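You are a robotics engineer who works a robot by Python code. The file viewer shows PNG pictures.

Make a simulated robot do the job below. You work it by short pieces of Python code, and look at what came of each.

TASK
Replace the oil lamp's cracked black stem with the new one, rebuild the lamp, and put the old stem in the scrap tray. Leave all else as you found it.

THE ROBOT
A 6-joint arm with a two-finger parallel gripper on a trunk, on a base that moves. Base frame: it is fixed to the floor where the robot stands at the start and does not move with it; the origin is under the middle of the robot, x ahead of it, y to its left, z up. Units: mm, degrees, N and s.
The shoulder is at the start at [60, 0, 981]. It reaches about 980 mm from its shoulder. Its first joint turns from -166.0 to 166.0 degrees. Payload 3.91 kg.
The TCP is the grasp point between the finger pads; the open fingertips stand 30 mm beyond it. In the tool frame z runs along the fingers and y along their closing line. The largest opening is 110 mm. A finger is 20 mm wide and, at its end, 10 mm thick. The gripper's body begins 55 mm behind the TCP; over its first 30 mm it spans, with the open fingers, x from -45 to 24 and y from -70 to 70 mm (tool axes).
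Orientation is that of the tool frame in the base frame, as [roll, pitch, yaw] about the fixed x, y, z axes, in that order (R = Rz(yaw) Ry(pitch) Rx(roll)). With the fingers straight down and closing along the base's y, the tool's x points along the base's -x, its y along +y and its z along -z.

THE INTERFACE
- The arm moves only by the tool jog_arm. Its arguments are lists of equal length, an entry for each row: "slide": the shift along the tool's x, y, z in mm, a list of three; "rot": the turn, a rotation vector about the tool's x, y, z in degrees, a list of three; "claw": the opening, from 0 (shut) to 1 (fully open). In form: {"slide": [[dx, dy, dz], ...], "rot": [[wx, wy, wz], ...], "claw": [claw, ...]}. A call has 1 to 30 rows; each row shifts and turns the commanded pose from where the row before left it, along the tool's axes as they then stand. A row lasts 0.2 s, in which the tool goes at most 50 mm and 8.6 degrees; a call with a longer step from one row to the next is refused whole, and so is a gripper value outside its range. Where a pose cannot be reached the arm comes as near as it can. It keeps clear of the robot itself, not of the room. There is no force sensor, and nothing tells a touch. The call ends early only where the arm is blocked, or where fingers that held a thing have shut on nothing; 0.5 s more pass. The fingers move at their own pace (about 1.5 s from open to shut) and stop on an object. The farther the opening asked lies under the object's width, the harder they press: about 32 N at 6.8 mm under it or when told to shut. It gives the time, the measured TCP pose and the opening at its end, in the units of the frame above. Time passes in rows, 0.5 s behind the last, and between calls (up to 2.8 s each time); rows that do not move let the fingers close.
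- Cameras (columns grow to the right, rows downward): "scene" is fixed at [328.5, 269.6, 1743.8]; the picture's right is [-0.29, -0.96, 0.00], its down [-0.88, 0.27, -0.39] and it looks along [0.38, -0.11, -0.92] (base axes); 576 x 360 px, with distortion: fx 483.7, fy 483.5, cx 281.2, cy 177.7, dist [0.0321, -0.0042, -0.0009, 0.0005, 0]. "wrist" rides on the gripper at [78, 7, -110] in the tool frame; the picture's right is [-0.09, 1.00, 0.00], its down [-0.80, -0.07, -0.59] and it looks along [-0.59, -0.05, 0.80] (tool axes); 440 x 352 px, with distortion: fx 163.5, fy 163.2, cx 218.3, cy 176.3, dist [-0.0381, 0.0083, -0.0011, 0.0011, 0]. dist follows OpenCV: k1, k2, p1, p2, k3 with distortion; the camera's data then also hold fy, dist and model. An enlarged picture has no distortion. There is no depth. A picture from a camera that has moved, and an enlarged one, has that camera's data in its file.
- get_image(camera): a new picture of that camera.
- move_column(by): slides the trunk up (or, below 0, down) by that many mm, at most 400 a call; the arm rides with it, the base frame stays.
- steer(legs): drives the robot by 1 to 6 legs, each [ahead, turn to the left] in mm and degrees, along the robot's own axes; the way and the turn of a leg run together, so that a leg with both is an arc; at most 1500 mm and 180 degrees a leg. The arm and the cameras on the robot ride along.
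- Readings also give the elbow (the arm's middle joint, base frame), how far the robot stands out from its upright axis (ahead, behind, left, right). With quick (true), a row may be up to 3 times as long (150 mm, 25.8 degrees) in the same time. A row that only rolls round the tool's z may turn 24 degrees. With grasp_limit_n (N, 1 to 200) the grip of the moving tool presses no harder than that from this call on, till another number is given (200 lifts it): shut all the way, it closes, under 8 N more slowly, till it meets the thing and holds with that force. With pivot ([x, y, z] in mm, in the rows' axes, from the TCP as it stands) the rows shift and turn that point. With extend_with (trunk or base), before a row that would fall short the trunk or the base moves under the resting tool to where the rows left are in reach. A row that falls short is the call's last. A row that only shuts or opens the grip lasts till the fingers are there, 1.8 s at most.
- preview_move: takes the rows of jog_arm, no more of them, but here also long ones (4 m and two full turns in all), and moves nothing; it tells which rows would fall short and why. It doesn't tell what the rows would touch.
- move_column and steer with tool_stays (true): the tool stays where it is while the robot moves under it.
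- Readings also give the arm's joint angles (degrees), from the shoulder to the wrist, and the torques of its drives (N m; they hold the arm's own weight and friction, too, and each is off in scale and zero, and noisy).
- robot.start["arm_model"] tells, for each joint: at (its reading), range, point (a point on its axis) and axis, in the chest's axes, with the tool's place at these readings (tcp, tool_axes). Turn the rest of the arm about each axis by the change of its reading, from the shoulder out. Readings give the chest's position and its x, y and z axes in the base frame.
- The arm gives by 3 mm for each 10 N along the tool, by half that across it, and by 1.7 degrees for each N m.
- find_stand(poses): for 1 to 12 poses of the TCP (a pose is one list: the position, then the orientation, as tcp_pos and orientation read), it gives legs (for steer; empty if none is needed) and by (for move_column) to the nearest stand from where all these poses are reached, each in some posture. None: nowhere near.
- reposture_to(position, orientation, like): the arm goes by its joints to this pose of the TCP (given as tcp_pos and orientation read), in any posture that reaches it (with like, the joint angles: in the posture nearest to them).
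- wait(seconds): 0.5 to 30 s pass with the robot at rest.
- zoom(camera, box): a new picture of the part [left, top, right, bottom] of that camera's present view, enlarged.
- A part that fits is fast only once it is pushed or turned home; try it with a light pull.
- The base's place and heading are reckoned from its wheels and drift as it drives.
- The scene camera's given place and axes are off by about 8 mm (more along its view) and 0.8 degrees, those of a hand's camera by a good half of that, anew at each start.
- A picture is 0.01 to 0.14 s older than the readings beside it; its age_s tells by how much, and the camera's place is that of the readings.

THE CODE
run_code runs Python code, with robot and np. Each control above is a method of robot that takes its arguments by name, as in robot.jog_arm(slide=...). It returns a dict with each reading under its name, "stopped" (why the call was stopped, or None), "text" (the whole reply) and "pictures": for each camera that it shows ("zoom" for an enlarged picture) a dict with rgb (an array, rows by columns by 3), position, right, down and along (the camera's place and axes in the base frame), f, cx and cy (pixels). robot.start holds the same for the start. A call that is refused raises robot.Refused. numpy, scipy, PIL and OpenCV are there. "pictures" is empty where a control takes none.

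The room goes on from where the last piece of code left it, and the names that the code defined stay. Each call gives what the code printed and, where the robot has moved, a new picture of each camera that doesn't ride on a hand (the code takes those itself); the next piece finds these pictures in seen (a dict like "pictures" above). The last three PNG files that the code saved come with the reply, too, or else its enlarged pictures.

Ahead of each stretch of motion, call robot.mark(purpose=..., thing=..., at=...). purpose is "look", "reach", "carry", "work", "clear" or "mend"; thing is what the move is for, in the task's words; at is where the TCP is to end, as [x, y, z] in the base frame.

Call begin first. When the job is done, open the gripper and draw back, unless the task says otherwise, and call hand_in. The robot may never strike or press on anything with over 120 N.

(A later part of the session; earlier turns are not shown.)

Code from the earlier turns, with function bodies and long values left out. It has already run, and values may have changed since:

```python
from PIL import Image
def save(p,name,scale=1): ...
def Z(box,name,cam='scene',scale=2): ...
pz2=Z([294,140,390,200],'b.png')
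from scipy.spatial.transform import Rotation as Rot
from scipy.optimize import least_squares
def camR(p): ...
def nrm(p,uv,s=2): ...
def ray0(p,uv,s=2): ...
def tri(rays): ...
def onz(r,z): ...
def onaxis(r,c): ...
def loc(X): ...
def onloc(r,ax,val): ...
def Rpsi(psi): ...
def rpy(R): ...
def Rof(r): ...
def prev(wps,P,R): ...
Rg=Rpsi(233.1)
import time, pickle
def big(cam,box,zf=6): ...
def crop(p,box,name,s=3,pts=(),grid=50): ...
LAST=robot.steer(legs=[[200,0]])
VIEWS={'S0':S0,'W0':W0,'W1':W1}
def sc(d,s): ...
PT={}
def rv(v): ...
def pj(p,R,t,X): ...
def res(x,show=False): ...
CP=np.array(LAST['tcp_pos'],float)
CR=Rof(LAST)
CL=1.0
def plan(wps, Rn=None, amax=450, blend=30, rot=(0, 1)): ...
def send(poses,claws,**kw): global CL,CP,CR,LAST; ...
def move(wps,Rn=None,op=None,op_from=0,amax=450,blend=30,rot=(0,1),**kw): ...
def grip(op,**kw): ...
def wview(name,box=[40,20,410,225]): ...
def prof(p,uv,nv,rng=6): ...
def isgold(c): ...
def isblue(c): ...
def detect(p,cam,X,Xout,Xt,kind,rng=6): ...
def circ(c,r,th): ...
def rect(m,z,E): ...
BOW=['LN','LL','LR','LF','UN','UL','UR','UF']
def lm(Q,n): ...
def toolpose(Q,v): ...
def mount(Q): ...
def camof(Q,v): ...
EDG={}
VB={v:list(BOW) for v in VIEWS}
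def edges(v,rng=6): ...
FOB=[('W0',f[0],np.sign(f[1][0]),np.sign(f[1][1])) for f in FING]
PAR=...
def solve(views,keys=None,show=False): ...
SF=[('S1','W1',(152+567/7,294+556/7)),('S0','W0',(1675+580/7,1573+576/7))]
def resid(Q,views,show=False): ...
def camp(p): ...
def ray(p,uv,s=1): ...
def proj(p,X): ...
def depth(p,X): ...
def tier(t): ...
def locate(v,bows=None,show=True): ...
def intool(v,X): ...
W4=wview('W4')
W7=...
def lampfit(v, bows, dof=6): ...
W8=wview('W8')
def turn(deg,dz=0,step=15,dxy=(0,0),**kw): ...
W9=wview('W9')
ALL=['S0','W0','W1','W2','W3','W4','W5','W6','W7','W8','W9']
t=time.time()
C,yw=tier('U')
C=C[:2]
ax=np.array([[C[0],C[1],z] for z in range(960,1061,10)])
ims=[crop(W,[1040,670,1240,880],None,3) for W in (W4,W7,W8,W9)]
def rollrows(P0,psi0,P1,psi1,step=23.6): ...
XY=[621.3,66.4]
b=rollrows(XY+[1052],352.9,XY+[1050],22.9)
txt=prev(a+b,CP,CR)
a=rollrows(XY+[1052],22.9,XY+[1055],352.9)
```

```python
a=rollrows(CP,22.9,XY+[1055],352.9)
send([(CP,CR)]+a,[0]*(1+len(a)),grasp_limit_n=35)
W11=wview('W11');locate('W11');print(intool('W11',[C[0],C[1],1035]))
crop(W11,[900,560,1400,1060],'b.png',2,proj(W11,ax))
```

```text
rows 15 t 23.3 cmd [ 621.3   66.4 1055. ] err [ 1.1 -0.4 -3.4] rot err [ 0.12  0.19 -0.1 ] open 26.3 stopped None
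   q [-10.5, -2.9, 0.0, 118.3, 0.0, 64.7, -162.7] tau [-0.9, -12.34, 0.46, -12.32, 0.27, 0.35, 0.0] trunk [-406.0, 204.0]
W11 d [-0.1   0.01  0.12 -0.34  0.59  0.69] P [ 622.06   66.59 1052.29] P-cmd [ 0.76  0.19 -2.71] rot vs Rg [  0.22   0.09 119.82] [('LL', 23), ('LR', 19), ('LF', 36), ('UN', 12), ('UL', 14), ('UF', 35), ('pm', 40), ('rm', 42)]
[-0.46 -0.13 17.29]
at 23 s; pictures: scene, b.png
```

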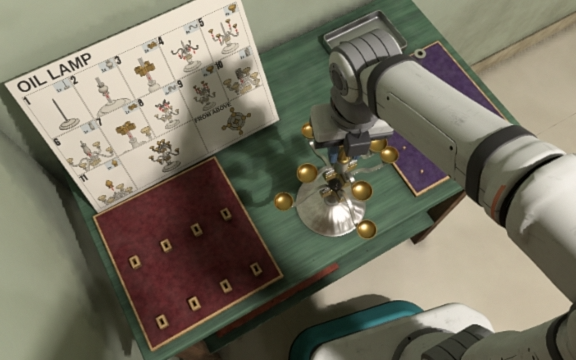

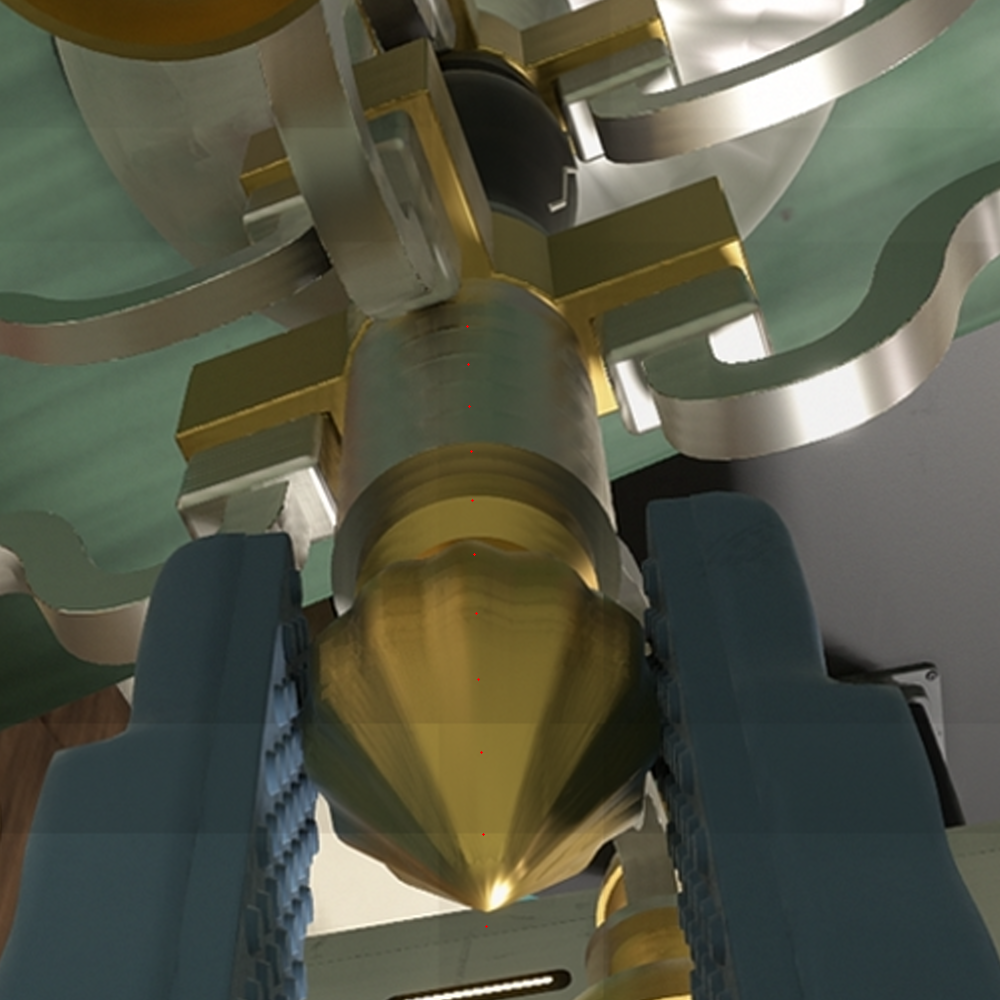

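```python
turned=450;k=1
def unscrew_stroke(k):
    z0=1050+.92*k
    robot.mark(purpose='work',thing='finial of the oil lamp',at=XY+[z0+4.5])
    b=rollrows(CP,352.9,XY+[z0],22.9);a=rollrows(XY+[z0],22.9,XY+[z0+4.5],352.9)
    return send([(CP,CR)]+b+[b[-1]]+a,[35/110]*15+[0]*15)
while k<=3:
    r=unscrew_stroke(k);turned+=330;nm='WU%d'%k;k+=1
    W=wview(nm);R_,P_=locate(nm)
    if r['stopped'] or r['joint torques'][3]>-10 or P_[2]-CP[2]>-1: break
print(turned)
crop(W,[900,560,1400,1060],'b.png',2,proj(W,ax))
```

```text
rows 30 t 30.6 cmd [ 621.3    66.4  1055.42] err [ 1.1   0.8  -2.02] rot err [-0.02 -0.2   0.1 ] open 26.3 stopped None
   q [-10.5, -3.0, 0.0, 118.3, 0.0, 64.6, -162.8] tau [-0.29, -12.0, 0.4, -13.26, -0.13, -0.28, -0.03] trunk [-406.0, 204.0]
WU1 d [ 0.01  0.14 -0.03 -0.29 -0.59 -0.25] P [ 622.11   66.61 1053.15] P-cmd [ 0.81  0.21 -2.27] rot vs Rg [ -0.07  -0.02 119.87] [('LL', 25), ('LR', 22), ('LF', 36), ('UN', 14), ('UL', 15), ('UF', 42), ('pm', 40), ('rm', 39)]
rows 30 t 37.8 cmd [ 621.3    66.4  1056.34] err [-1.3  -0.2  -3.14] rot err [0.05 0.4  0.1 ] open 26.4 stopped None
   q [-10.4, -2.9, 0.0, 118.2, 0.1, 65.0, -162.9] tau [-0.04, -12.81, 0.45, -13.74, -0.25, -0.95, -0.1] trunk [-406.0, 204.0]
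WU2 d [ 0.02 -0.1   0.03  1.19  0.5   0.03] P [ 621.19   66.7  1053.23] P-cmd [-0.11  0.3  -3.11] rot vs Rg [  0.36   0.11 119.93] [('LL', 27), ('LR', 19), ('LF', 34), ('UN', 18), ('UL', 12), ('UR', 9), ('UF', 41), ('pm', 39), ('rm', 38)]
rows 30 t 45.4 cmd [ 621.3    66.4  1057.26] err [-1.   -0.2  -3.76] rot err [-0.09  0.11  0.4 ] open 26.3 stopped None
   q [-10.6, -3.0, 0.0, 118.2, -0.1, 64.8, -162.8] tau [-1.14, -11.08, 0.38, -12.42, 0.43, -0.43, 0.02] trunk [-406.0, 204.0]
WU3 d [ 0.03 -0.04 -0.34  1.19  0.52  0.08] P [ 621.49   66.72 1053.58] P-cmd [ 0.19  0.32 -3.68] rot vs Rg [  0.04   0.1  119.86] [('LL', 27), ('LR', 24), ('LF', 36), ('UN', 18), ('UL', 12), ('UR', 17), ('UF', 37), ('pm', 40), ('rm', 41)]
1440
at 45 s; pictures: scene, b.png
```

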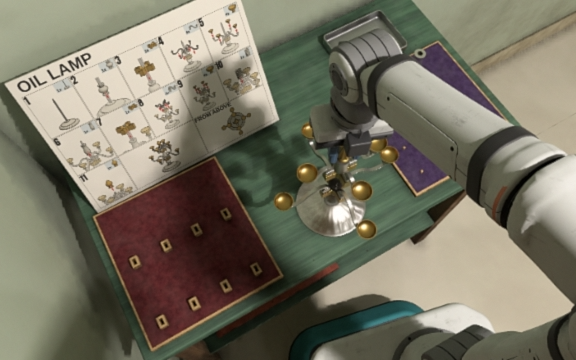

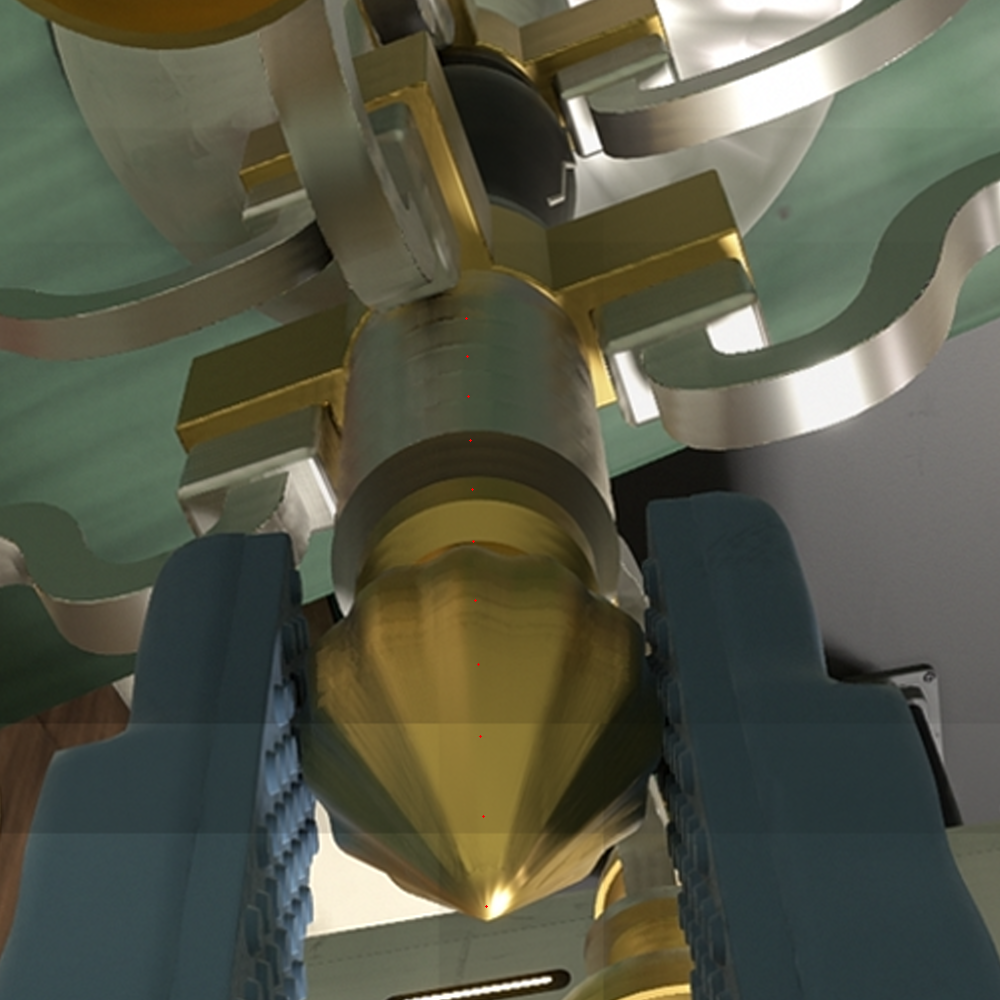

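```python
def tipz(v):
    p=VIEWS[v];sub=p['rgb'][985:1060,1120:1170].astype(float)
    return crop(p,[1110,985,1180,1040],None,4)
Image.fromarray(np.hstack([tipz(v) for v in ['W7','W11','WU1','WU2','WU3']])).save('a.png')
for v,uv in [('W7',(488,910)),('W11',(489,912)),('WU3',(490,920))]:
    print(v,onaxis(ray(VIEWS[v],(900+uv[0]/2,560+uv[1]/2)),C))
Image.fromarray(np.hstack([crop(VIEWS[v],[1100,760,1170,850],None,4) for v in ['W7','W11','WU1','WU2','WU3']])).save('b.png')
```

```text
W7 [ 621.6    66.75 1057.52]
W11 [ 621.52   66.58 1058.59]
WU3 [ 621.52   66.56 1061.44]
at 45 s; pictures: a.png, b.png
```

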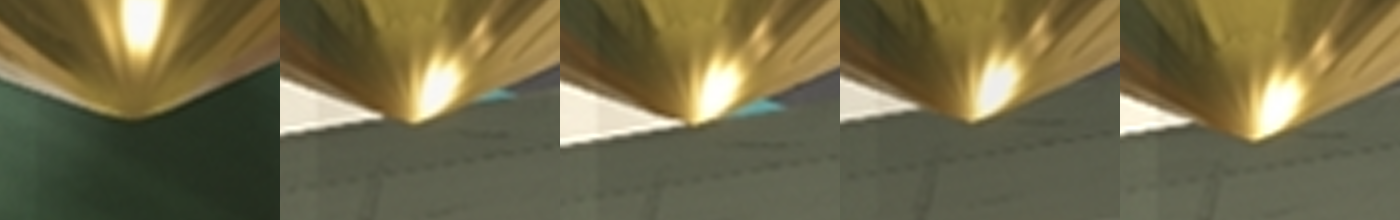

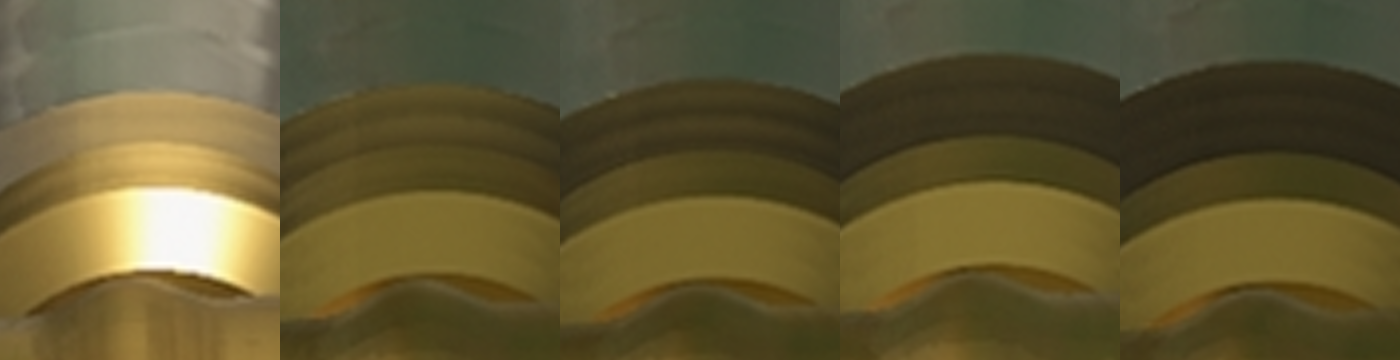

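```python
while k<=7:
    r=unscrew_stroke(k);turned+=330;nm='WU%d'%k;k+=1
    W=wview(nm);R_,P_=locate(nm)
    if r['stopped'] or r['joint torques'][3]>-10.3 or P_[2]-CP[2]>-1.2: break
print(turned)
crop(W,[900,560,1400,1060],'b.png',2,proj(W,ax))
```

```text
rows 30 t 53.3 cmd [ 621.3    66.4  1058.18] err [ 1.9   0.5  -0.18] rot err [0.02 0.2  0.1 ] open 26.1 stopped None
   q [-10.5, -3.1, 0.0, 117.8, 0.1, 65.4, -162.8] tau [-0.54, -9.11, 0.46, -8.64, -0.11, -0.08, -0.06] trunk [-406.0, 204.0]
WU4 d [ 0.07 -0.06 -0.11 -1.41  0.13 -0.77] P [ 621.79   67.03 1057.23] P-cmd [ 0.49  0.63 -0.95] rot vs Rg [  0.21  -0.01 119.79] [('LL', 25), ('LR', 20), ('LF', 36), ('UN', 17), ('UL', 15), ('UF', 39), ('pm', 41), ('rm', 30)]
1770
at 53 s; pictures: scene, b.png
```

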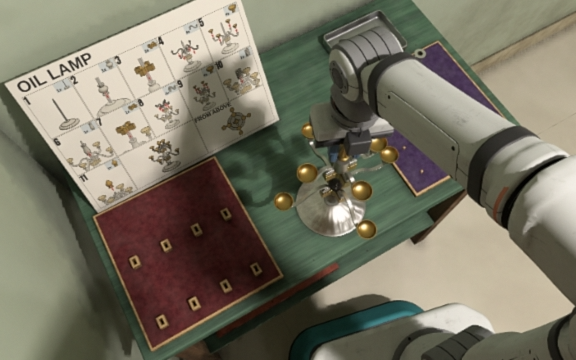

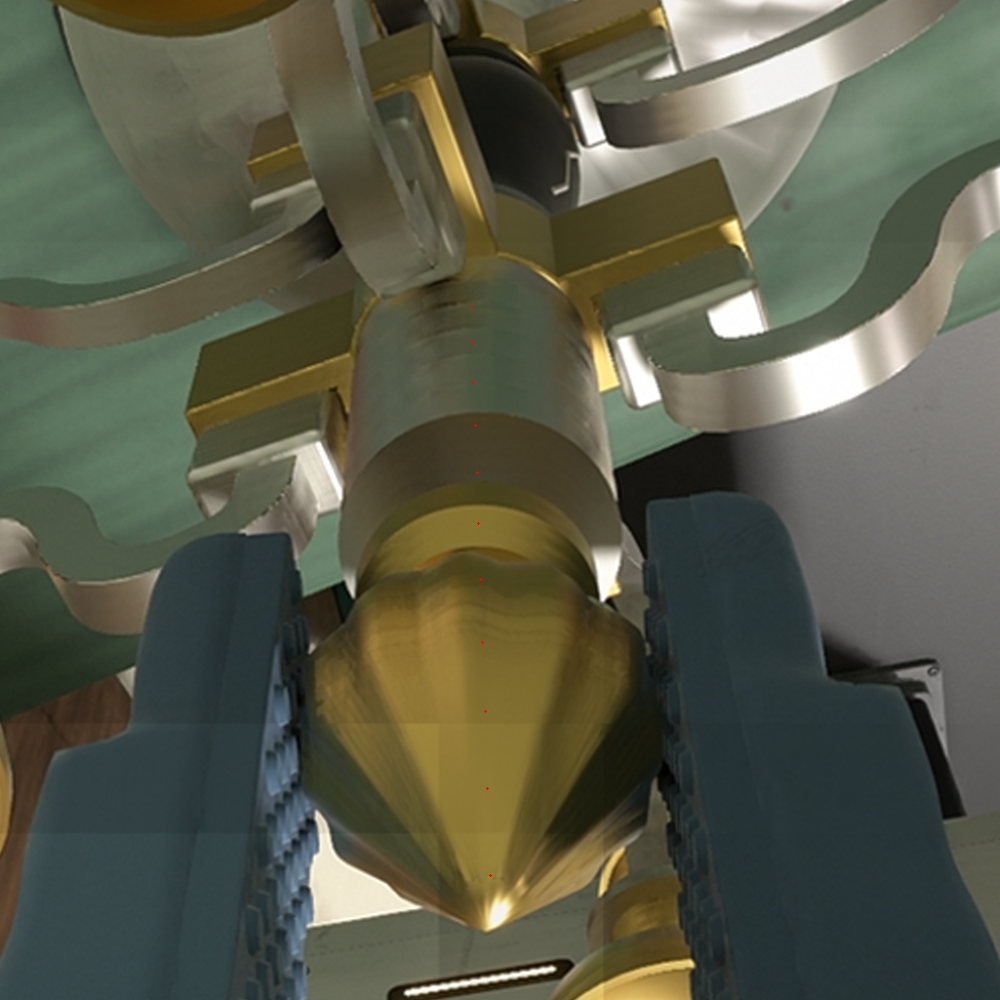

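```python
tipw=onaxis(ray(W,(900+486/2,560+931/2)),C);print(tipw,intool('WU4',tipw))
FIN=[678,-214]
robot.mark(purpose='carry',thing='finial of the oil lamp',at=FIN+[849])
move([(XY+[1072],40,3),(XY+[1105],200,20),([665,-130,1095],240,70),(FIN+[960],240,50),(FIN+[865],200,3),(FIN+[849],35)],Rpsi(233.1),rot=(.1,.85))
WF=wview('WF');locate('WF')
save(WF,'a.png',.6);crop(WF,[900,560,1400,1060],'b.png',2)
```

```text
[ 621.62   67.17 1065.89] [-0.2  -0.13 -8.66]
rows 20 t 57.7 cmd [ 678. -214.  849.] err [ 1.5  0.4 -1.5] rot err [0.26 0.18 0.  ] open 26.1 stopped None
   q [26.9, 26.9, 0.0, 115.2, 0.0, 38.2, -80.3] tau [-0.36, -17.53, 0.29, -6.37, -0.1, -0.08, -0.07] trunk [-406.0, 204.0]
WF d [-0.    0.01  0.02 -0.36 -0.08  0.01] P [ 679.14 -213.68  847.51] P-cmd [ 1.14  0.32 -1.49] rot vs Rg [0.26 0.19 0.02] [('pm', 31)]
at 58 s; pictures: scene, a.png, b.png
```

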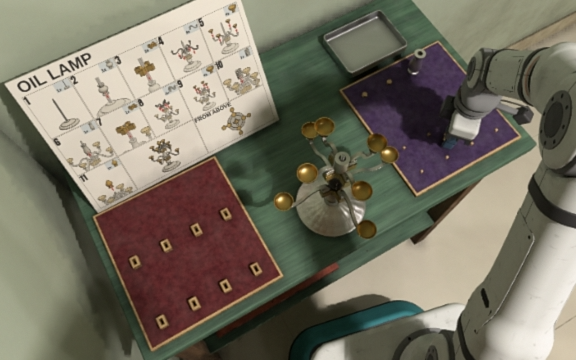

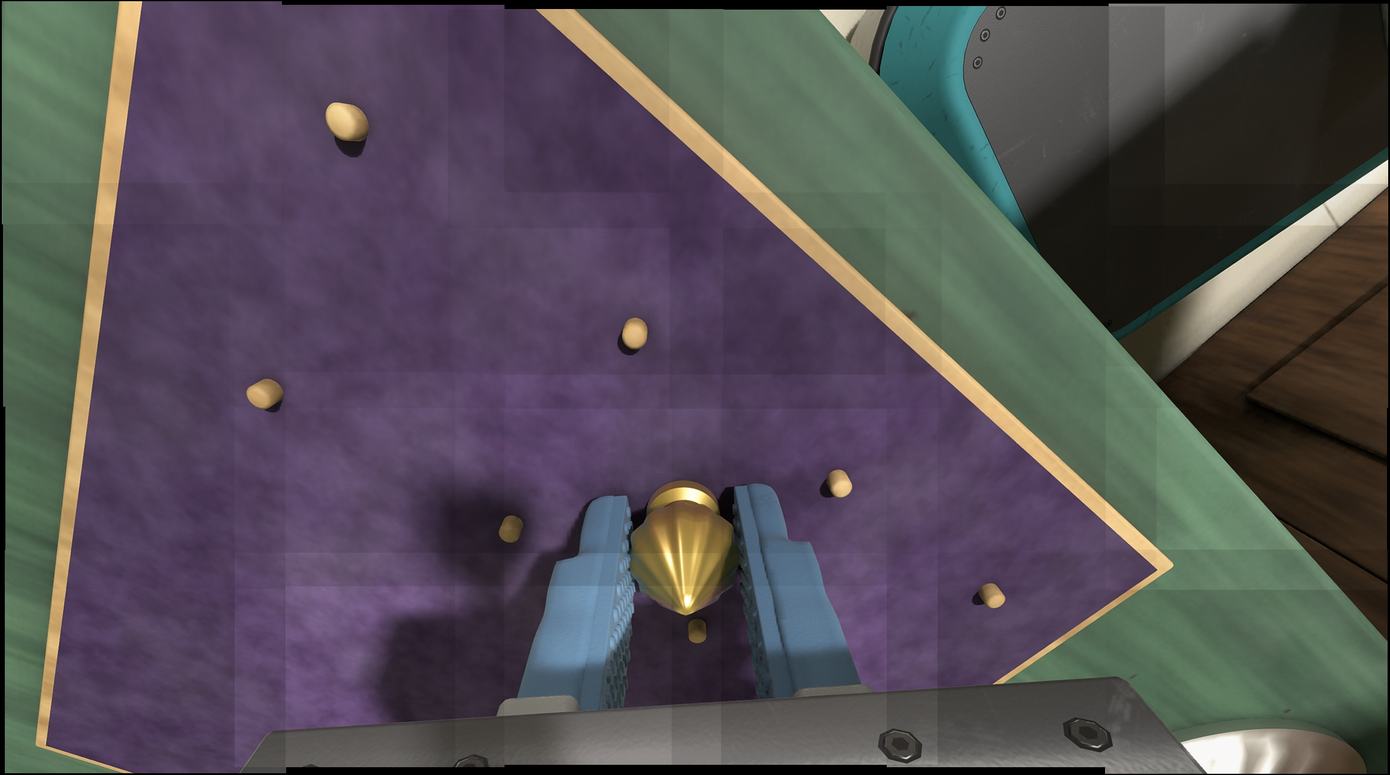

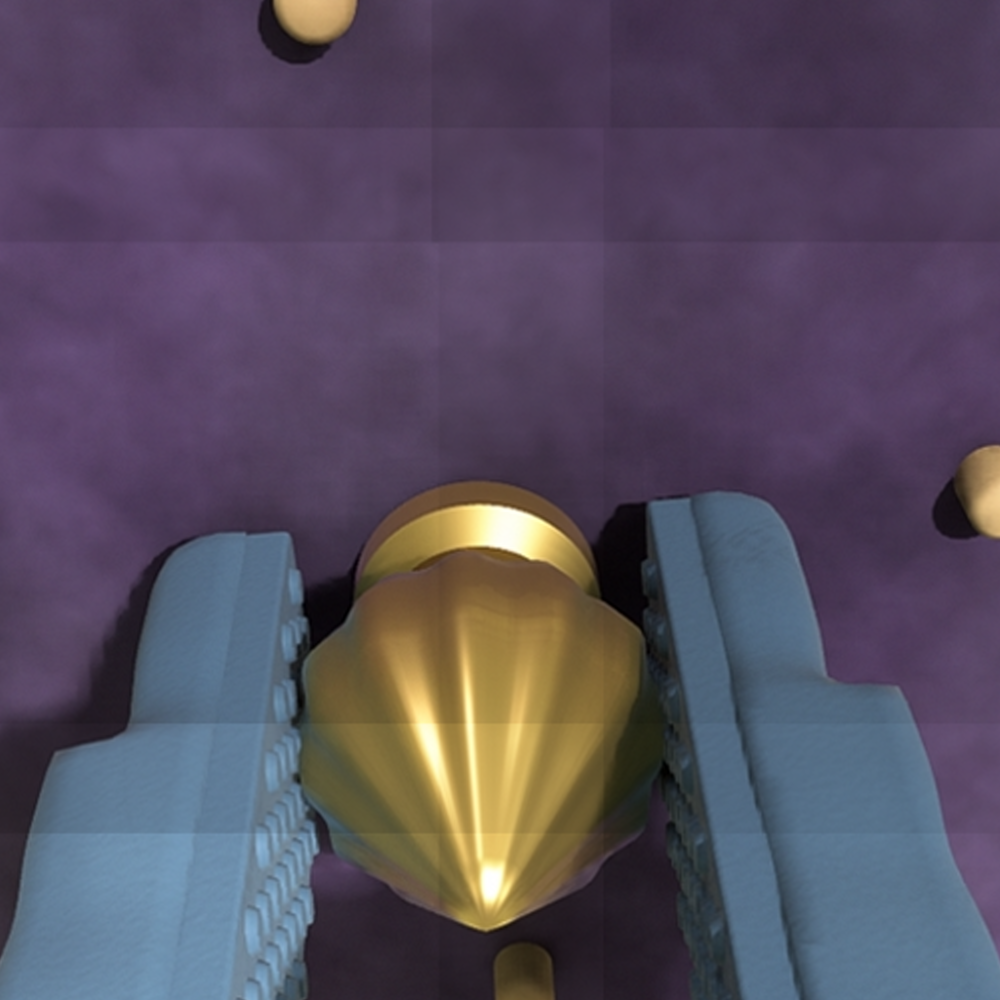

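```python
PT['WF']=sc(dict(p4=(343,119),p3=(635,336),p8=(261,394),p7=(510,532),p2=(841,486),p1=(994,598),p6=(698,635)),.6)
def locfree(v,bows=[],sig=3.,rngs=[16,6,3]):
    # pose from the picture with a loose prior on position
    VB[v]=list(bows);p=VIEWS[v];PAR.setdefault('d'+v,np.zeros(6))
    for rng in rngs:
        edges(v,rng)
        def f(x):
            Q={**PAR,'d'+v:x};cam=camof(Q,v);o=[x/[.1,.1,.1,sig,sig,sig]]
            for n,par,uv,nv in EDG[v]:
                X=rect(Q[n],Q['zm'][0],par) if n in('pm','rm') else circ(Q[n],Q['rb'][0],par)
                e=((pj(p,*cam,X)-uv)*nv).sum(1);o.append(e/(1+(e/max(.7,rng/4))**2)**.35)
            return np.concatenate(o)
        PAR['d'+v]=least_squares(f,PAR['d'+v]).x
    R,P=toolpose(PAR,v)
    print(v,'d',PAR['d'+v],'P',P,'P-cmd',P-p['CP'],'rot vs Rg',Rot.from_matrix(R@Rg.T).as_rotvec(degrees=True),[(e[0],len(e[1])) for e in EDG[v]])
    return R,P
PAR['dWF']=np.zeros(6);locfree('WF',rngs=[25,8,3])
ALL=['S0','W0','W1','W2','W3','W4','W5','W9','W10','W11','WU4','WF']
for v in ALL: edges(v,3)
solve(ALL,show=True)
for k_ in ['sc','wc','zm','rb','dWF']: print(k_,PAR[k_])
tier('L');C,yw=tier('U');C=C[:2];yaw0=np.radians(yw)
print(intool('WF',FIN+[PAR['zm'][0]]))
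def tray(p,uv):
    Rc,tc=mount(PAR);d=Rc@nrm(p,uv,1);return tc,d/np.linalg.norm(d)
o,d=tray(WF,(900+476/2,560+481/2));print('foot edge',[o+d*(x-o[0])/d[0] for x in (9,9.5)])
for uv in [(356,590),(599,585)]: print(onz(tray(WF,(900+uv[0]/2,560+uv[1]/2)),32))
S4=big('scene',[295,130,391,190]);VIEWS['S4']=S4;save(S4,'a.png',2)
```

```text
WF d [-0.04 -0.01  0.03 -0.99  2.89  1.79] P [ 678.51 -210.71  849.29] P-cmd [0.51 3.29 0.29] rot vs Rg [0.22 0.17 0.03] [('pm', 76)]
S0 pts 0.94 LN 46 0.51; LL 48 0.75; LR 34 0.47; LF 32 0.53; UN 44 0.63; UL 48 0.49; UR 35 0.43; UF 33 0.57; pm 119 0.11; rm 54 0.06; 
W0 pts 0.9 LN 46 0.57; LL 28 0.41; LR 33 0.61; UN 11 1.11; pm 52 0.03; rm 47 0.09; 
W1 pts 1.69 LN 25 0.26; LL 31 0.45; LR 36 0.39; LF 18 0.58; UN 38 0.15; UL 34 0.45; UR 35 0.45; UF 42 0.61; pm 130 0.06; rm 11 0.25; 
W2 pts 1.04 LN 42 0.41; LL 19 0.46; LR 38 0.26; LF 18 0.45; UN 44 0.43; UR 48 0.45; UF 16 0.43; pm 63 0.05; rm 43 0.05; 
LN 41 0.52; LL 18 0.41; LR 44 0.53; LF 14 0.38; UN 48 0.65; UL 10 0.45; UR 48 0.69; UF 14 0.45; pm 53 0.04; rm 36 0.06; 
LN 43 0.43; LL 27 0.43; LR 43 0.58; LF 22 0.71; UN 48 0.63; UL 10 1.7; UR 48 0.62; UF 15 0.62; pm 54 0.15; rm 38 0.04; 
LN 45 0.4; LL 23 0.49; LR 40 0.31; LF 21 0.57; UN 43 0.76; UL 20 0.28; UR 48 0.44; UF 21 0.88; pm 62 0.04; rm 34 0.03; 
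LN 30 1.05; LL 17 0.45; LR 16 0.54; LF 48 0.38; UN 17 0.47; UL 14 0.2; UR 11 0.85; UF 47 0.61; pm 16 0.12; rm 24 0.12; 
LN 21 2.85; LL 36 0.68; LR 24 0.29; LF 30 0.22; UL 24 0.53; UR 9 1.15; UF 38 0.34; pm 68 0.17; rm 21 0.13; 
LL 24 0.93; LR 19 1.83; LF 36 0.34; UN 11 0.25; UL 14 0.88; UF 34 0.23; pm 40 0.13; rm 40 0.18; 
LL 23 0.95; LR 21 0.46; LF 36 0.35; UN 17 0.3; UL 15 0.99; UF 39 0.2; pm 41 0.1; rm 34 0.02; 
WF pts 0.7 pm 76 0.05; 
[ 2.06 -0.46] [ 1.32 -0.22] [-0.04  1.  ] [0.22 0.65] SF [1.92 0.12] SF [ 0.7  -0.39] 
sc [  0.21  -0.02  -0.13   1.36 -12.34 -23.1 ]
wc [-0.05  0.03  0.02  0.77 -3.29  4.36]
zm [811.87]
rb [16.92]
dWF [-0.02 -0.02  0.02 -0.19  0.72  0.5 ]
L [622.01  66.74 934.94] [8.23 8.19 8.15 8.2 ] 8.194644483342337 [105.52 105.23 105.54 105.4 ] [935.08 935.04 935.07 934.58]
U [ 622.01   66.78 1016.82] [8.16 8.2  8.15 8.1 ] 8.153094107647249 [63.37 63.21 63.26 63.22] [1016.71 1016.87 1016.85 1016.86]
[ 1.74  0.21 36.13]
foot edge [array([ 9.  ,  0.55, 36.85]), array([ 9.5 ,  0.58, 35.82])]
[ 2.73 -9.64 32.  ]
[ 1.42  9.72 32.  ]
at 58 s; pictures: a.png
```

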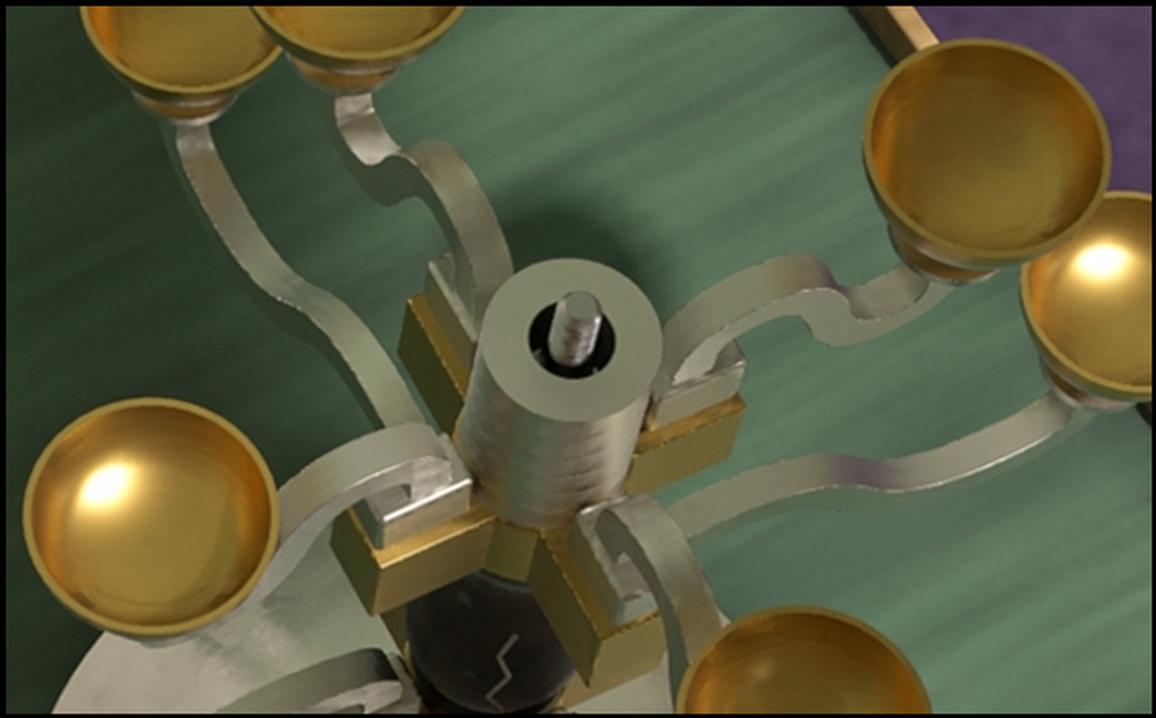

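```python
resid1=resid
def resid(Q,views,show=False):
    out=[Q['sc']/[.8,.8,.8,8,8,20],Q['wc']/[.5,.5,.5,4,4,6],(Q['fing']-[9.7,29.8])/[.5,.2]]
    for v in views:
        p=VIEWS[v];cam=camof(Q,v)
        if v=='W0': out.append(Q['dW0']/[.1,.1,.5,4,4,.7])
        elif v[0]=='W': out.append(Q['d'+v]/[.1,.1,.1,.7,.7,.7])
        ns=[n for n in PT.get(v,{}) if n in Q and n!='tip' and not(n in BOW and v in EDG)]
        if ns:
            e=pj(p,*cam,np.array([lm(Q,n) for n in ns]))-np.array([PT[v][n] for n in ns]);e=e.ravel()/2;out.append(e/(1+e**2/4)**.25)
        for n,par,uv,nv in EDG.get(v,[]):
            m=n in('pm','rm')
            X=rect(Q[n],Q['zm'][0],par) if m else circ(Q[n],Q['rb'][0],par)
            e=((pj(p,*cam,X)-uv)*nv).sum(1);out.append((1 if m else .4)*e/(1+(e/.7)**2)**.35)
    Rc,tc=mount(Q)
    for v,uv,sx,sy in FOB:
        e=pj(VIEWS[v],Rc,tc,np.array([sx*Q['fing'][0],sy*VIEWS[v]['open']/2,Q['fing'][1]]))[0]-uv;out.append(e/.4)
        if show: print(e,end=' ')
    for s,v,uv in SF:
        R,P=toolpose(Q,v);e=pj(VIEWS[s],*camof(Q,s),P+R@np.array([Q['fing'][0],VIEWS[v]['open']/2,Q['fing'][1]]))[0]-uv;out.append(e/.8)
        if show: print('SF',e,end=' ')
    return np.concatenate(out)
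solve(ALL,show=True)
def summary():
    global C,yaw0,ax
    for k_ in ['sc','wc','zm','rb']: print(k_,PAR[k_])
    tier('L');C,yw=tier('U');C=C[:2];yaw0=np.radians(yw);ax=np.array([[C[0],C[1],z] for z in range(900,1061,10)])
summary()
for v in ALL[2:]: print(v,PAR['d'+v],toolpose(PAR,v)[1]-VIEWS[v]['CP'],intool(v,[C[0],C[1],1035]))
print('mat in tool',intool('WF',FIN+[PAR['zm'][0]]))
print('pin top',onaxis(ray(S4,(581,308),2),C),'sleeve top',onaxis(ray(S4,(571,339),2),C))
robot.mark(purpose='clear',thing='finial of the oil lamp',at=FIN+[849])
grip(40)
robot.mark(purpose='reach',thing='ribbed sleeve of the oil lamp',at=XY+[1026.5])
move([(FIN+[885],120,3),(FIN+[1000],240,50),([665,-130,1090],240,60),(XY+[1085],240,30),(XY+[1045],120,3),(XY+[1026.5],60)])
WS=wview('WS');locfree('WS',BOW);print(intool('WS',[C[0],C[1],1005]))
crop(WS,[900,560,1400,1060],'b.png',2,proj(WS,ax))
S5=big('scene',[400,100,496,160]);VIEWS['S5']=S5;save(S5,'a.png',1.5)
```

```text
[ 0.35 -0.22] [-0.07  0.08] [-0.19  0.15] [0.25 0.04] SF [ 1.36 -0.08] SF [ 0.29 -0.15] 
sc [  0.24  -0.06  -0.22   1.55 -12.71 -24.46]
wc [-0.03  0.04  0.12  0.53 -2.99  4.66]
zm [812.19]
rb [16.88]
L [622.01  66.73 935.09] [8.13 8.11 8.05 8.12] 8.10202992658008 [105.3  105.03 105.32 105.18] [935.31 935.16 935.13 934.77]
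U [ 622.     66.74 1016.88] [8.05 8.14 8.03 7.99] 8.052730609401742 [63.24 63.03 63.09 63.05] [1016.8  1016.99 1016.8  1016.94]
W1 [-0.06 -0.   -0.01 -0.35  0.74  0.32] [-0.35  0.74  0.32] [ 4.75 24.46 74.69]
W2 [ 0.01 -0.04 -0.04  0.2  -0.97  0.15] [ 0.3  -0.47  0.45] [ 0.13  1.53 53.45]
W3 [ 0.01 -0.02 -0.05  0.45  0.05 -0.37] [0.25 0.15 0.73] [-0.19 -0.17 15.73]
W4 [ 0.1  -0.07 -0.04  0.43  0.05 -0.27] [0.43 0.25 0.33] [ 0.   -0.09 15.33]
W5 [-0.02  0.11  0.01 -0.5  -1.41 -0.05] [0.4  0.49 6.85] [ 0.47  0.05 45.85]
W9 [ 0.01 -0.04  0.03  0.89 -0.14  0.35] [ 1.19  0.06 -1.75] [-0.59 -0.05 16.25]
W10 [ 0.05 -0.02  0.16 -0.54  0.19 -1.01] [1.16 0.69 1.59] [-0.52  0.15 16.59]
W11 [-0.08 -0.01  0.11  0.56  0.46  0.84] [ 1.66  0.06 -2.56] [-0.93 -0.15 17.44]
WU4 [ 0.1  -0.07 -0.13 -0.48  0.01 -0.62] [ 1.42  0.51 -0.8 ] [-0.64  0.3  22.38]
WF [-0.04 -0.02  0.02 -0.66  1.1   0.88] [ 0.84  1.5  -0.62] [-189.49  213.92 -185.39]
mat in tool [ 1.75 -0.39 36.19]
pin top [ 621.83   66.48 1023.32] sleeve top [ 621.96   66.68 1013.59]
rows 1 t 58.5 cmd [ 678. -214.  849.] err [ 1.7  0.4 -1.7] rot err [0.26 0.18 0.  ] open 39.9 stopped None
   q [26.9, 26.9, 0.0, 115.2, 0.0, 38.2, -80.3] tau [-0.27, -17.25, 0.24, -6.13, -0.05, 0.0, -0.05] trunk [-406.0, 204.0]
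rows 16 t 62.1 cmd [ 621.3   66.4 1026.5] err [ 1.5 -0.4 -1.7] rot err [ 0.06  0.08 -0.1 ] open 39.9 stopped None
   q [-10.4, -1.2, 0.0, 121.1, 0.1, 60.2, -43.0] tau [-0.05, -9.09, 0.37, -7.89, -0.04, -0.05, -0.09] trunk [-406.0, 204.0]
WS d [-0.05  0.04  0.09 -0.05  0.25  0.12] P [ 622.75   66.25 1024.92] P-cmd [ 1.45 -0.15 -1.58] rot vs Rg [ 0.01  0.12 -0.01] [('LN', 40), ('LL', 19), ('LR', 43), ('LF', 17), ('UN', 43), ('UR', 46), ('pm', 49), ('rm', 27)]
[ 0.04  0.86 19.93]
at 62 s; pictures: scene, b.png, a.png
```

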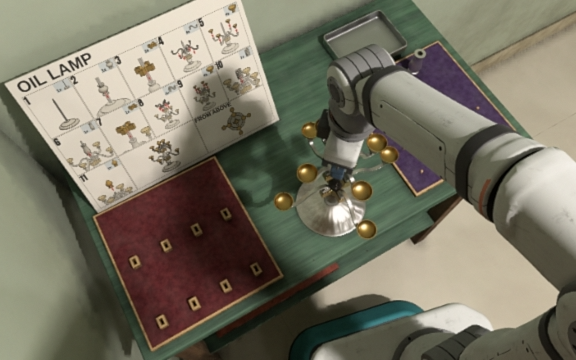

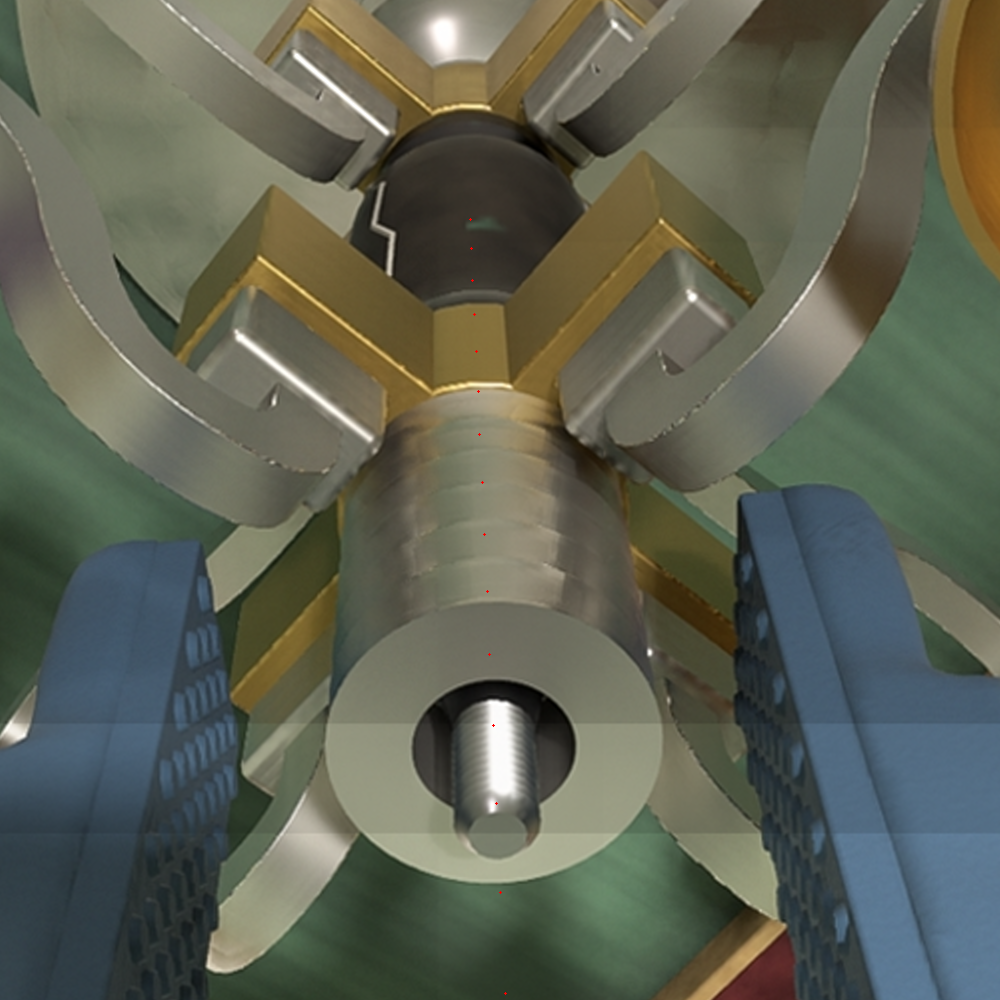

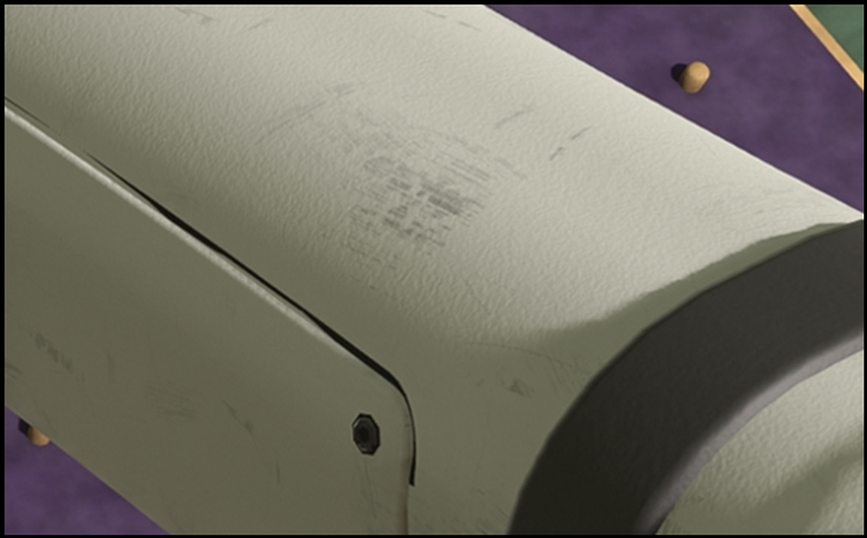

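```python
XS=[620.9,66.8]
robot.mark(purpose='work',thing='ribbed sleeve of the oil lamp',at=XS+[1038])
p=(np.array(XS+[1028.]),CR)
send([p,p],[CL,0],grasp_limit_n=30)
WS2=wview('WS2');locfree('WS2',BOW);print(intool('WS2',[C[0],C[1],1005]))
crop(WS2,[900,560,1400,1060],'a.png',2,proj(WS2,ax))
if 22<LAST['opening']<25.5:
    move([(XS+[1035],30)])
    WS3=wview('WS3');locfree('WS3',BOW);print(intool('WS3',[C[0],C[1],1005]))
    crop(WS3,[900,560,1400,1060],'b.png',2,proj(WS3,ax))
```

```text
rows 2 t 63.0 cmd [ 620.9   66.8 1028. ] err [ 0.9 -1.2 -2.1] rot err [ 0.06  0.08 -0.1 ] open 23.2 stopped None
   q [-10.4, -1.4, 0.0, 121.1, 0.1, 60.4, -42.9] tau [-0.33, -8.8, 0.29, -7.95, -0.09, 0.04, -0.03] trunk [-406.0, 204.0]
WS2 d [-0.04  0.    0.09 -0.02  0.78  0.98] P [ 621.78   66.38 1026.88] P-cmd [ 0.88 -0.42 -1.12] rot vs Rg [ 0.02  0.08 -0.01] [('LN', 43), ('LL', 26), ('LR', 44), ('LF', 28), ('UN', 46), ('UR', 44), ('UF', 11), ('pm', 49), ('rm', 32)]
[-0.43  0.01 21.88]
rows 2 t 63.7 cmd [ 620.9   66.8 1035. ] err [ 0.8 -0.1 -1.2] rot err [ 0.04  0.22 -0.1 ] open 23.1 stopped None
   q [-10.6, -1.8, 0.0, 120.4, 0.1, 61.5, -42.8] tau [-0.21, -8.76, 0.12, -8.39, -0.06, 0.05, -0.02] trunk [-406.0, 204.0]
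WS3 d [-0.04 -0.07  0.09  0.03  0.57 -0.73] P [ 621.73   67.27 1033.07] P-cmd [ 0.83  0.47 -1.93] rot vs Rg [ 0.    0.15 -0.01] [('LN', 43), ('LL', 26), ('LR', 43), ('LF', 31), ('UN', 48), ('UR', 48), ('UF', 15), ('pm', 50), ('rm', 31)]
[ 0.22 -0.59 28.07]
at 64 s; pictures: scene, a.png, b.png
```

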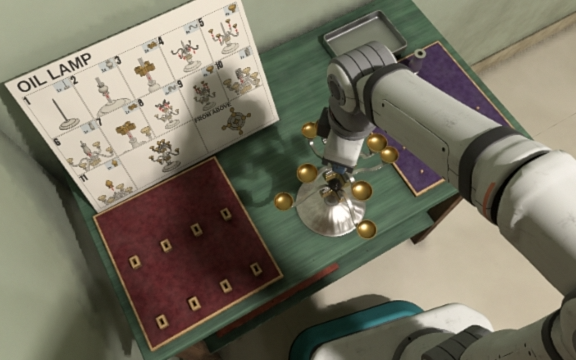

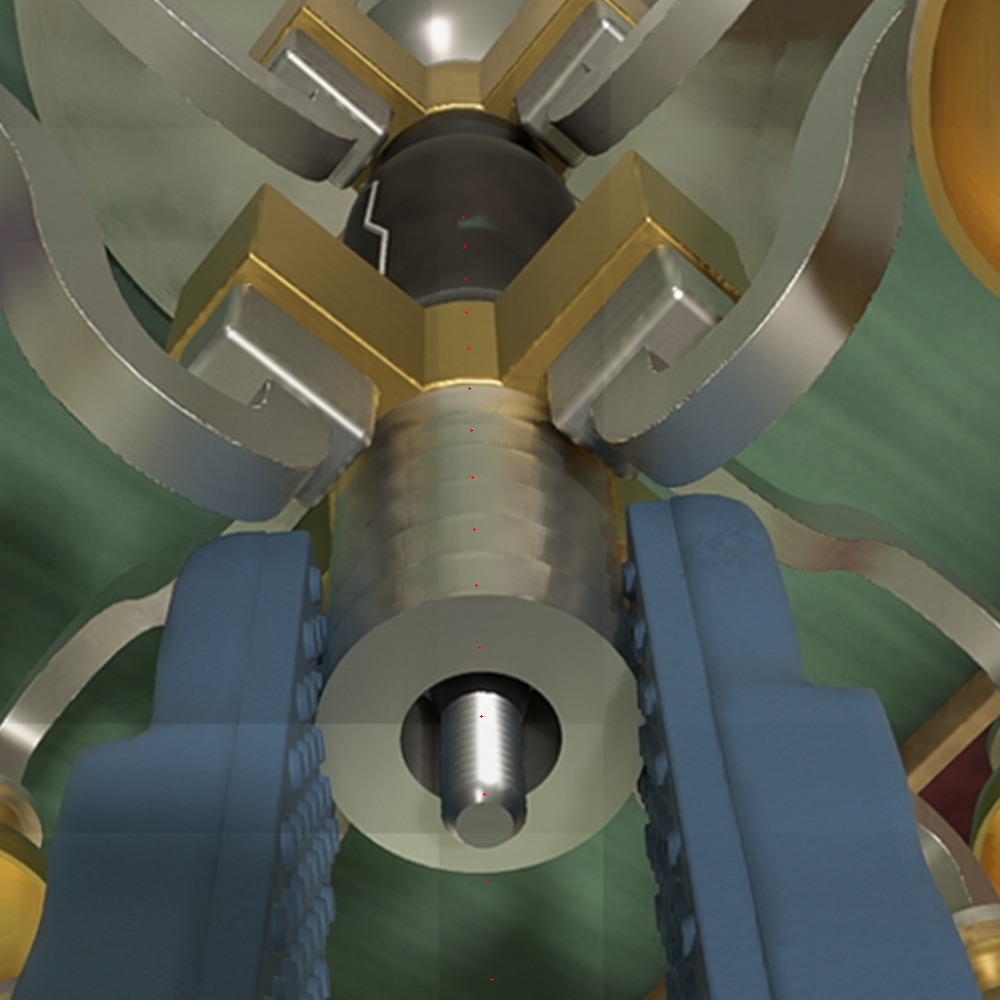

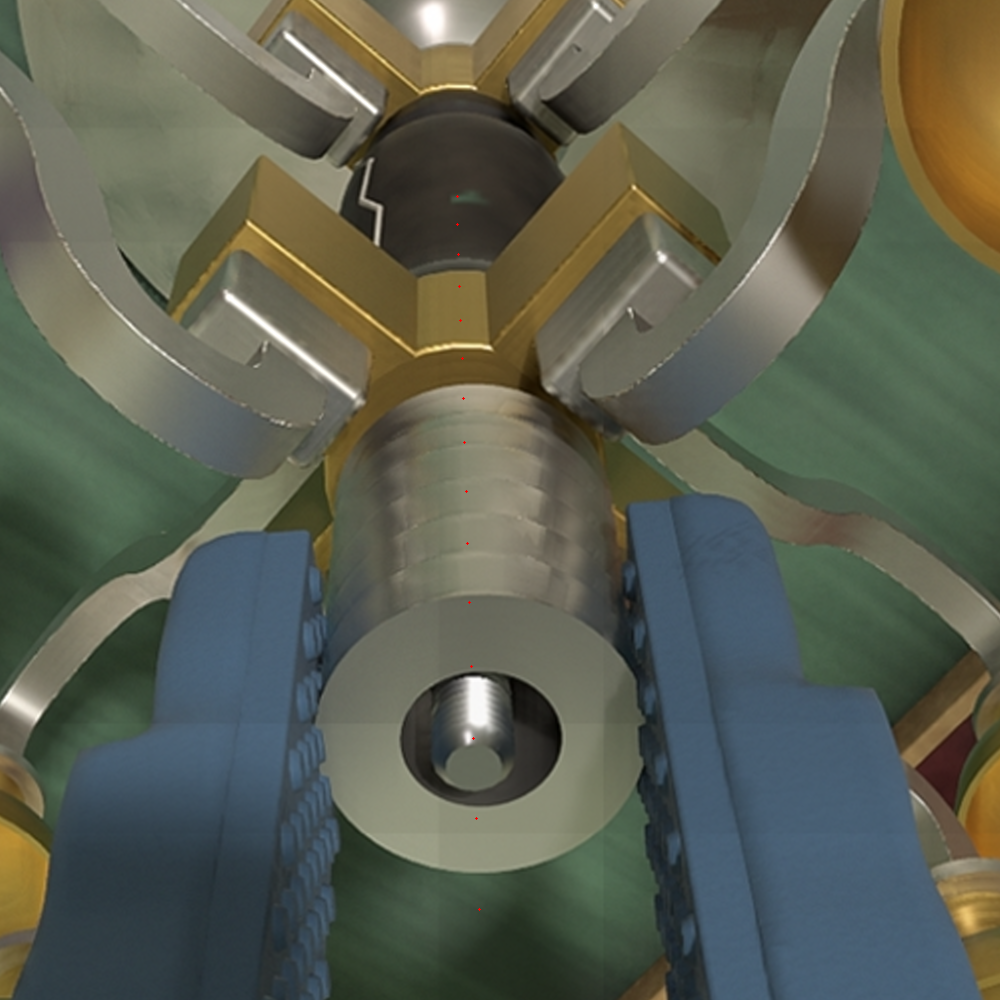

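```python
r=robot.get_image(camera='wrist');save(r['pictures']['wrist'],'a.png',2.5)
def w2(uv): return (900+uv[0]/2,560+uv[1]/2)
print('hub top R end',loc(tri([ray(WS,w2((258,257))),ray(pz2,(752,278),2)])[0]))
print('hub bot R end',loc(tri([ray(WS,w2((272,185))),ray(pz2,(739,333),2)])[0]))
print('hub top N end',loc(tri([ray(WS,w2((661,221))),ray(pz2,(668,495),2)])[0]))
for z in (976,977,978): print(z,[loc(onz(ray(WS,w2(uv)),z))[:2] for uv in [(258,257),(661,221),(434,391),(511,385),(231,706)]])
for z in (956,957,958): print(z,[loc(onz(ray(WS,w2(uv)),z))[:2] for uv in [(272,185),(643,152),(433,309),(503,304)]])
for z in (987,988,989): print(z,[loc(onz(ray(WS,w2(uv)),z))[:2] for uv in [(237,333),(692,294),(375,441)]])
for z in (894,896,898): print(z,[loc(onz(ray(WS,w2(uv)),z))[:2] for uv in [(433,111),(488,107),(309,5)]])
```

```text
hub top R end [ -6.02 -28.98 978.32]
hub bot R end [ -6.52 -29.11 961.15]
hub top N end [-27.74  -4.5  971.91]
976 [array([ -5.67, -28.64]), array([-28.5 ,  -5.76]), array([ -5.91, -10.47]), array([-10.44,  -5.85]), array([30.17, -5.1 ])]
977 [array([ -6. , -28.8]), array([-28.69,  -6.06]), array([ -6.24, -10.74]), array([-10.75,  -6.16]), array([29.61, -5.41])]
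978 [array([ -6.34, -28.96]), array([-28.88,  -6.37]), array([ -6.58, -11.02]), array([-11.05,  -6.47]), array([29.04, -5.72])]
956 [array([ -5.  , -28.38]), array([-28.19,  -5.05]), array([ -5.38, -10.12]), array([-9.87, -5.47])]
957 [array([ -5.3 , -28.52]), array([-28.36,  -5.33]), array([ -5.68, -10.37]), array([-10.14,  -5.75])]
958 [array([ -5.6 , -28.66]), array([-28.52,  -5.6 ]), array([ -5.97, -10.62]), array([-10.41,  -6.02])]
987 [array([ -3.57, -28.09]), array([-28.03,  -3.49]), array([ -3.35, -14.42])]
988 [array([ -3.94, -28.27]), array([-28.23,  -3.84]), array([ -3.73, -14.69])]
989 [array([ -4.32, -28.44]), array([-28.44,  -4.19]), array([ -4.11, -14.96])]
894 [array([ -5.47, -10.18]), array([-9.96, -5.51]), array([ -5.49, -28.57])]
896 [array([ -5.91, -10.55]), array([-10.36,  -5.91]), array([ -5.93, -28.78])]
898 [array([ -6.35, -10.91]), array([-10.76,  -6.32]), array([ -6.36, -28.99])]
at 64 s; pictures: a.png
```

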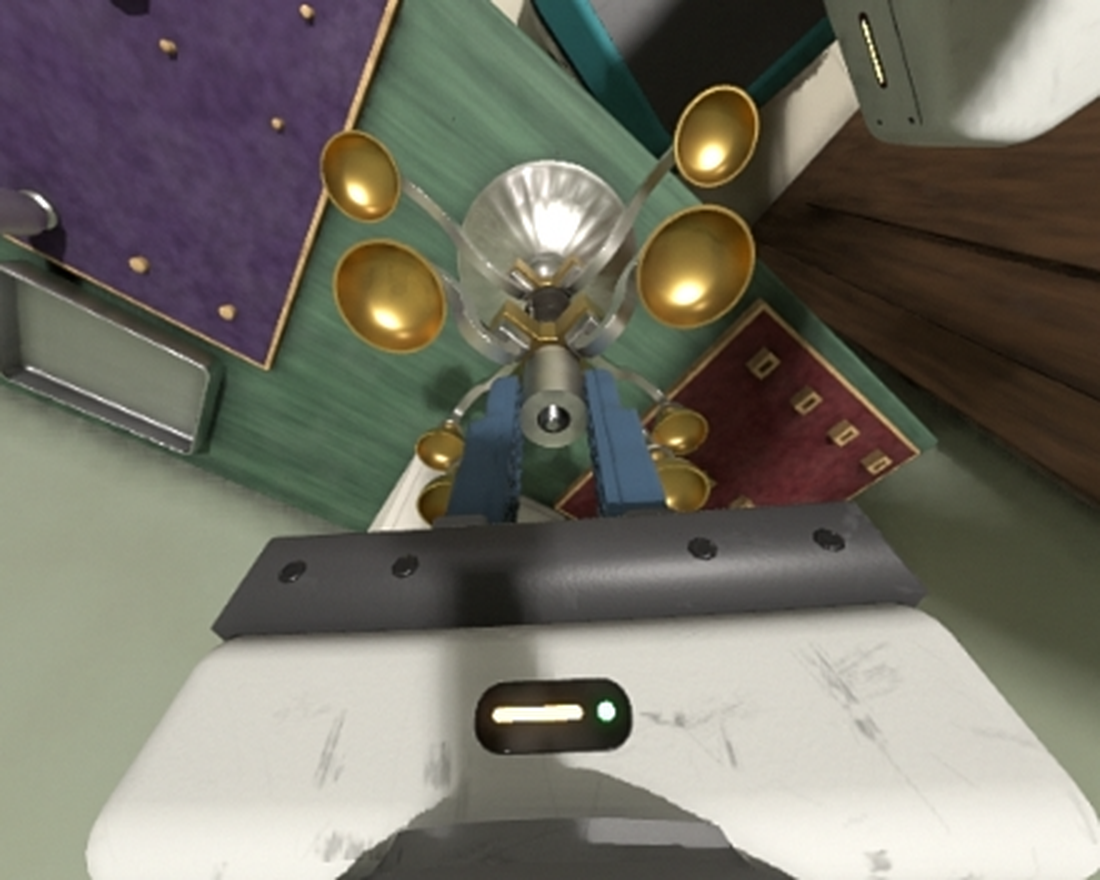

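```python
SLV=[664,-153]
robot.mark(purpose='carry',thing='ribbed sleeve of the oil lamp',at=SLV+[862])
move([(XS+[1078],80,3),(XS+[1125],200,25),([655,-100,1110],240,50),(SLV+[1010],240,50),(SLV+[878],200,3),(SLV+[862],35)])
WS4=wview('WS4');locfree('WS4',[]);print('mat',intool('WS4',SLV+[PAR['zm'][0]]))
save(WS4,'a.png',.6);crop(WS4,[900,560,1400,1060],'b.png',2)
```

```text
rows 17 t 67.5 cmd [ 664. -153.  862.] err [ 0.   0.3 -1.9] rot err [ 0.06  0.08 -0.1 ] open 23.1 stopped None
   q [20.6, 21.4, 0.0, 121.9, 0.0, 36.8, -74.0] tau [-0.38, -14.5, 0.33, -6.41, -0.06, -0.03, 0.01] trunk [-406.0, 204.0]
WS4 d [ 0.   -0.01  0.1  -0.42  1.25  1.76] P [ 663.58 -151.45  861.86] P-cmd [-0.42  1.55 -0.14] rot vs Rg [0.06 0.07 0.  ] [('pm', 41)]
mat [ 1.   -1.35 49.67]
at 68 s; pictures: scene, a.png, b.png
```

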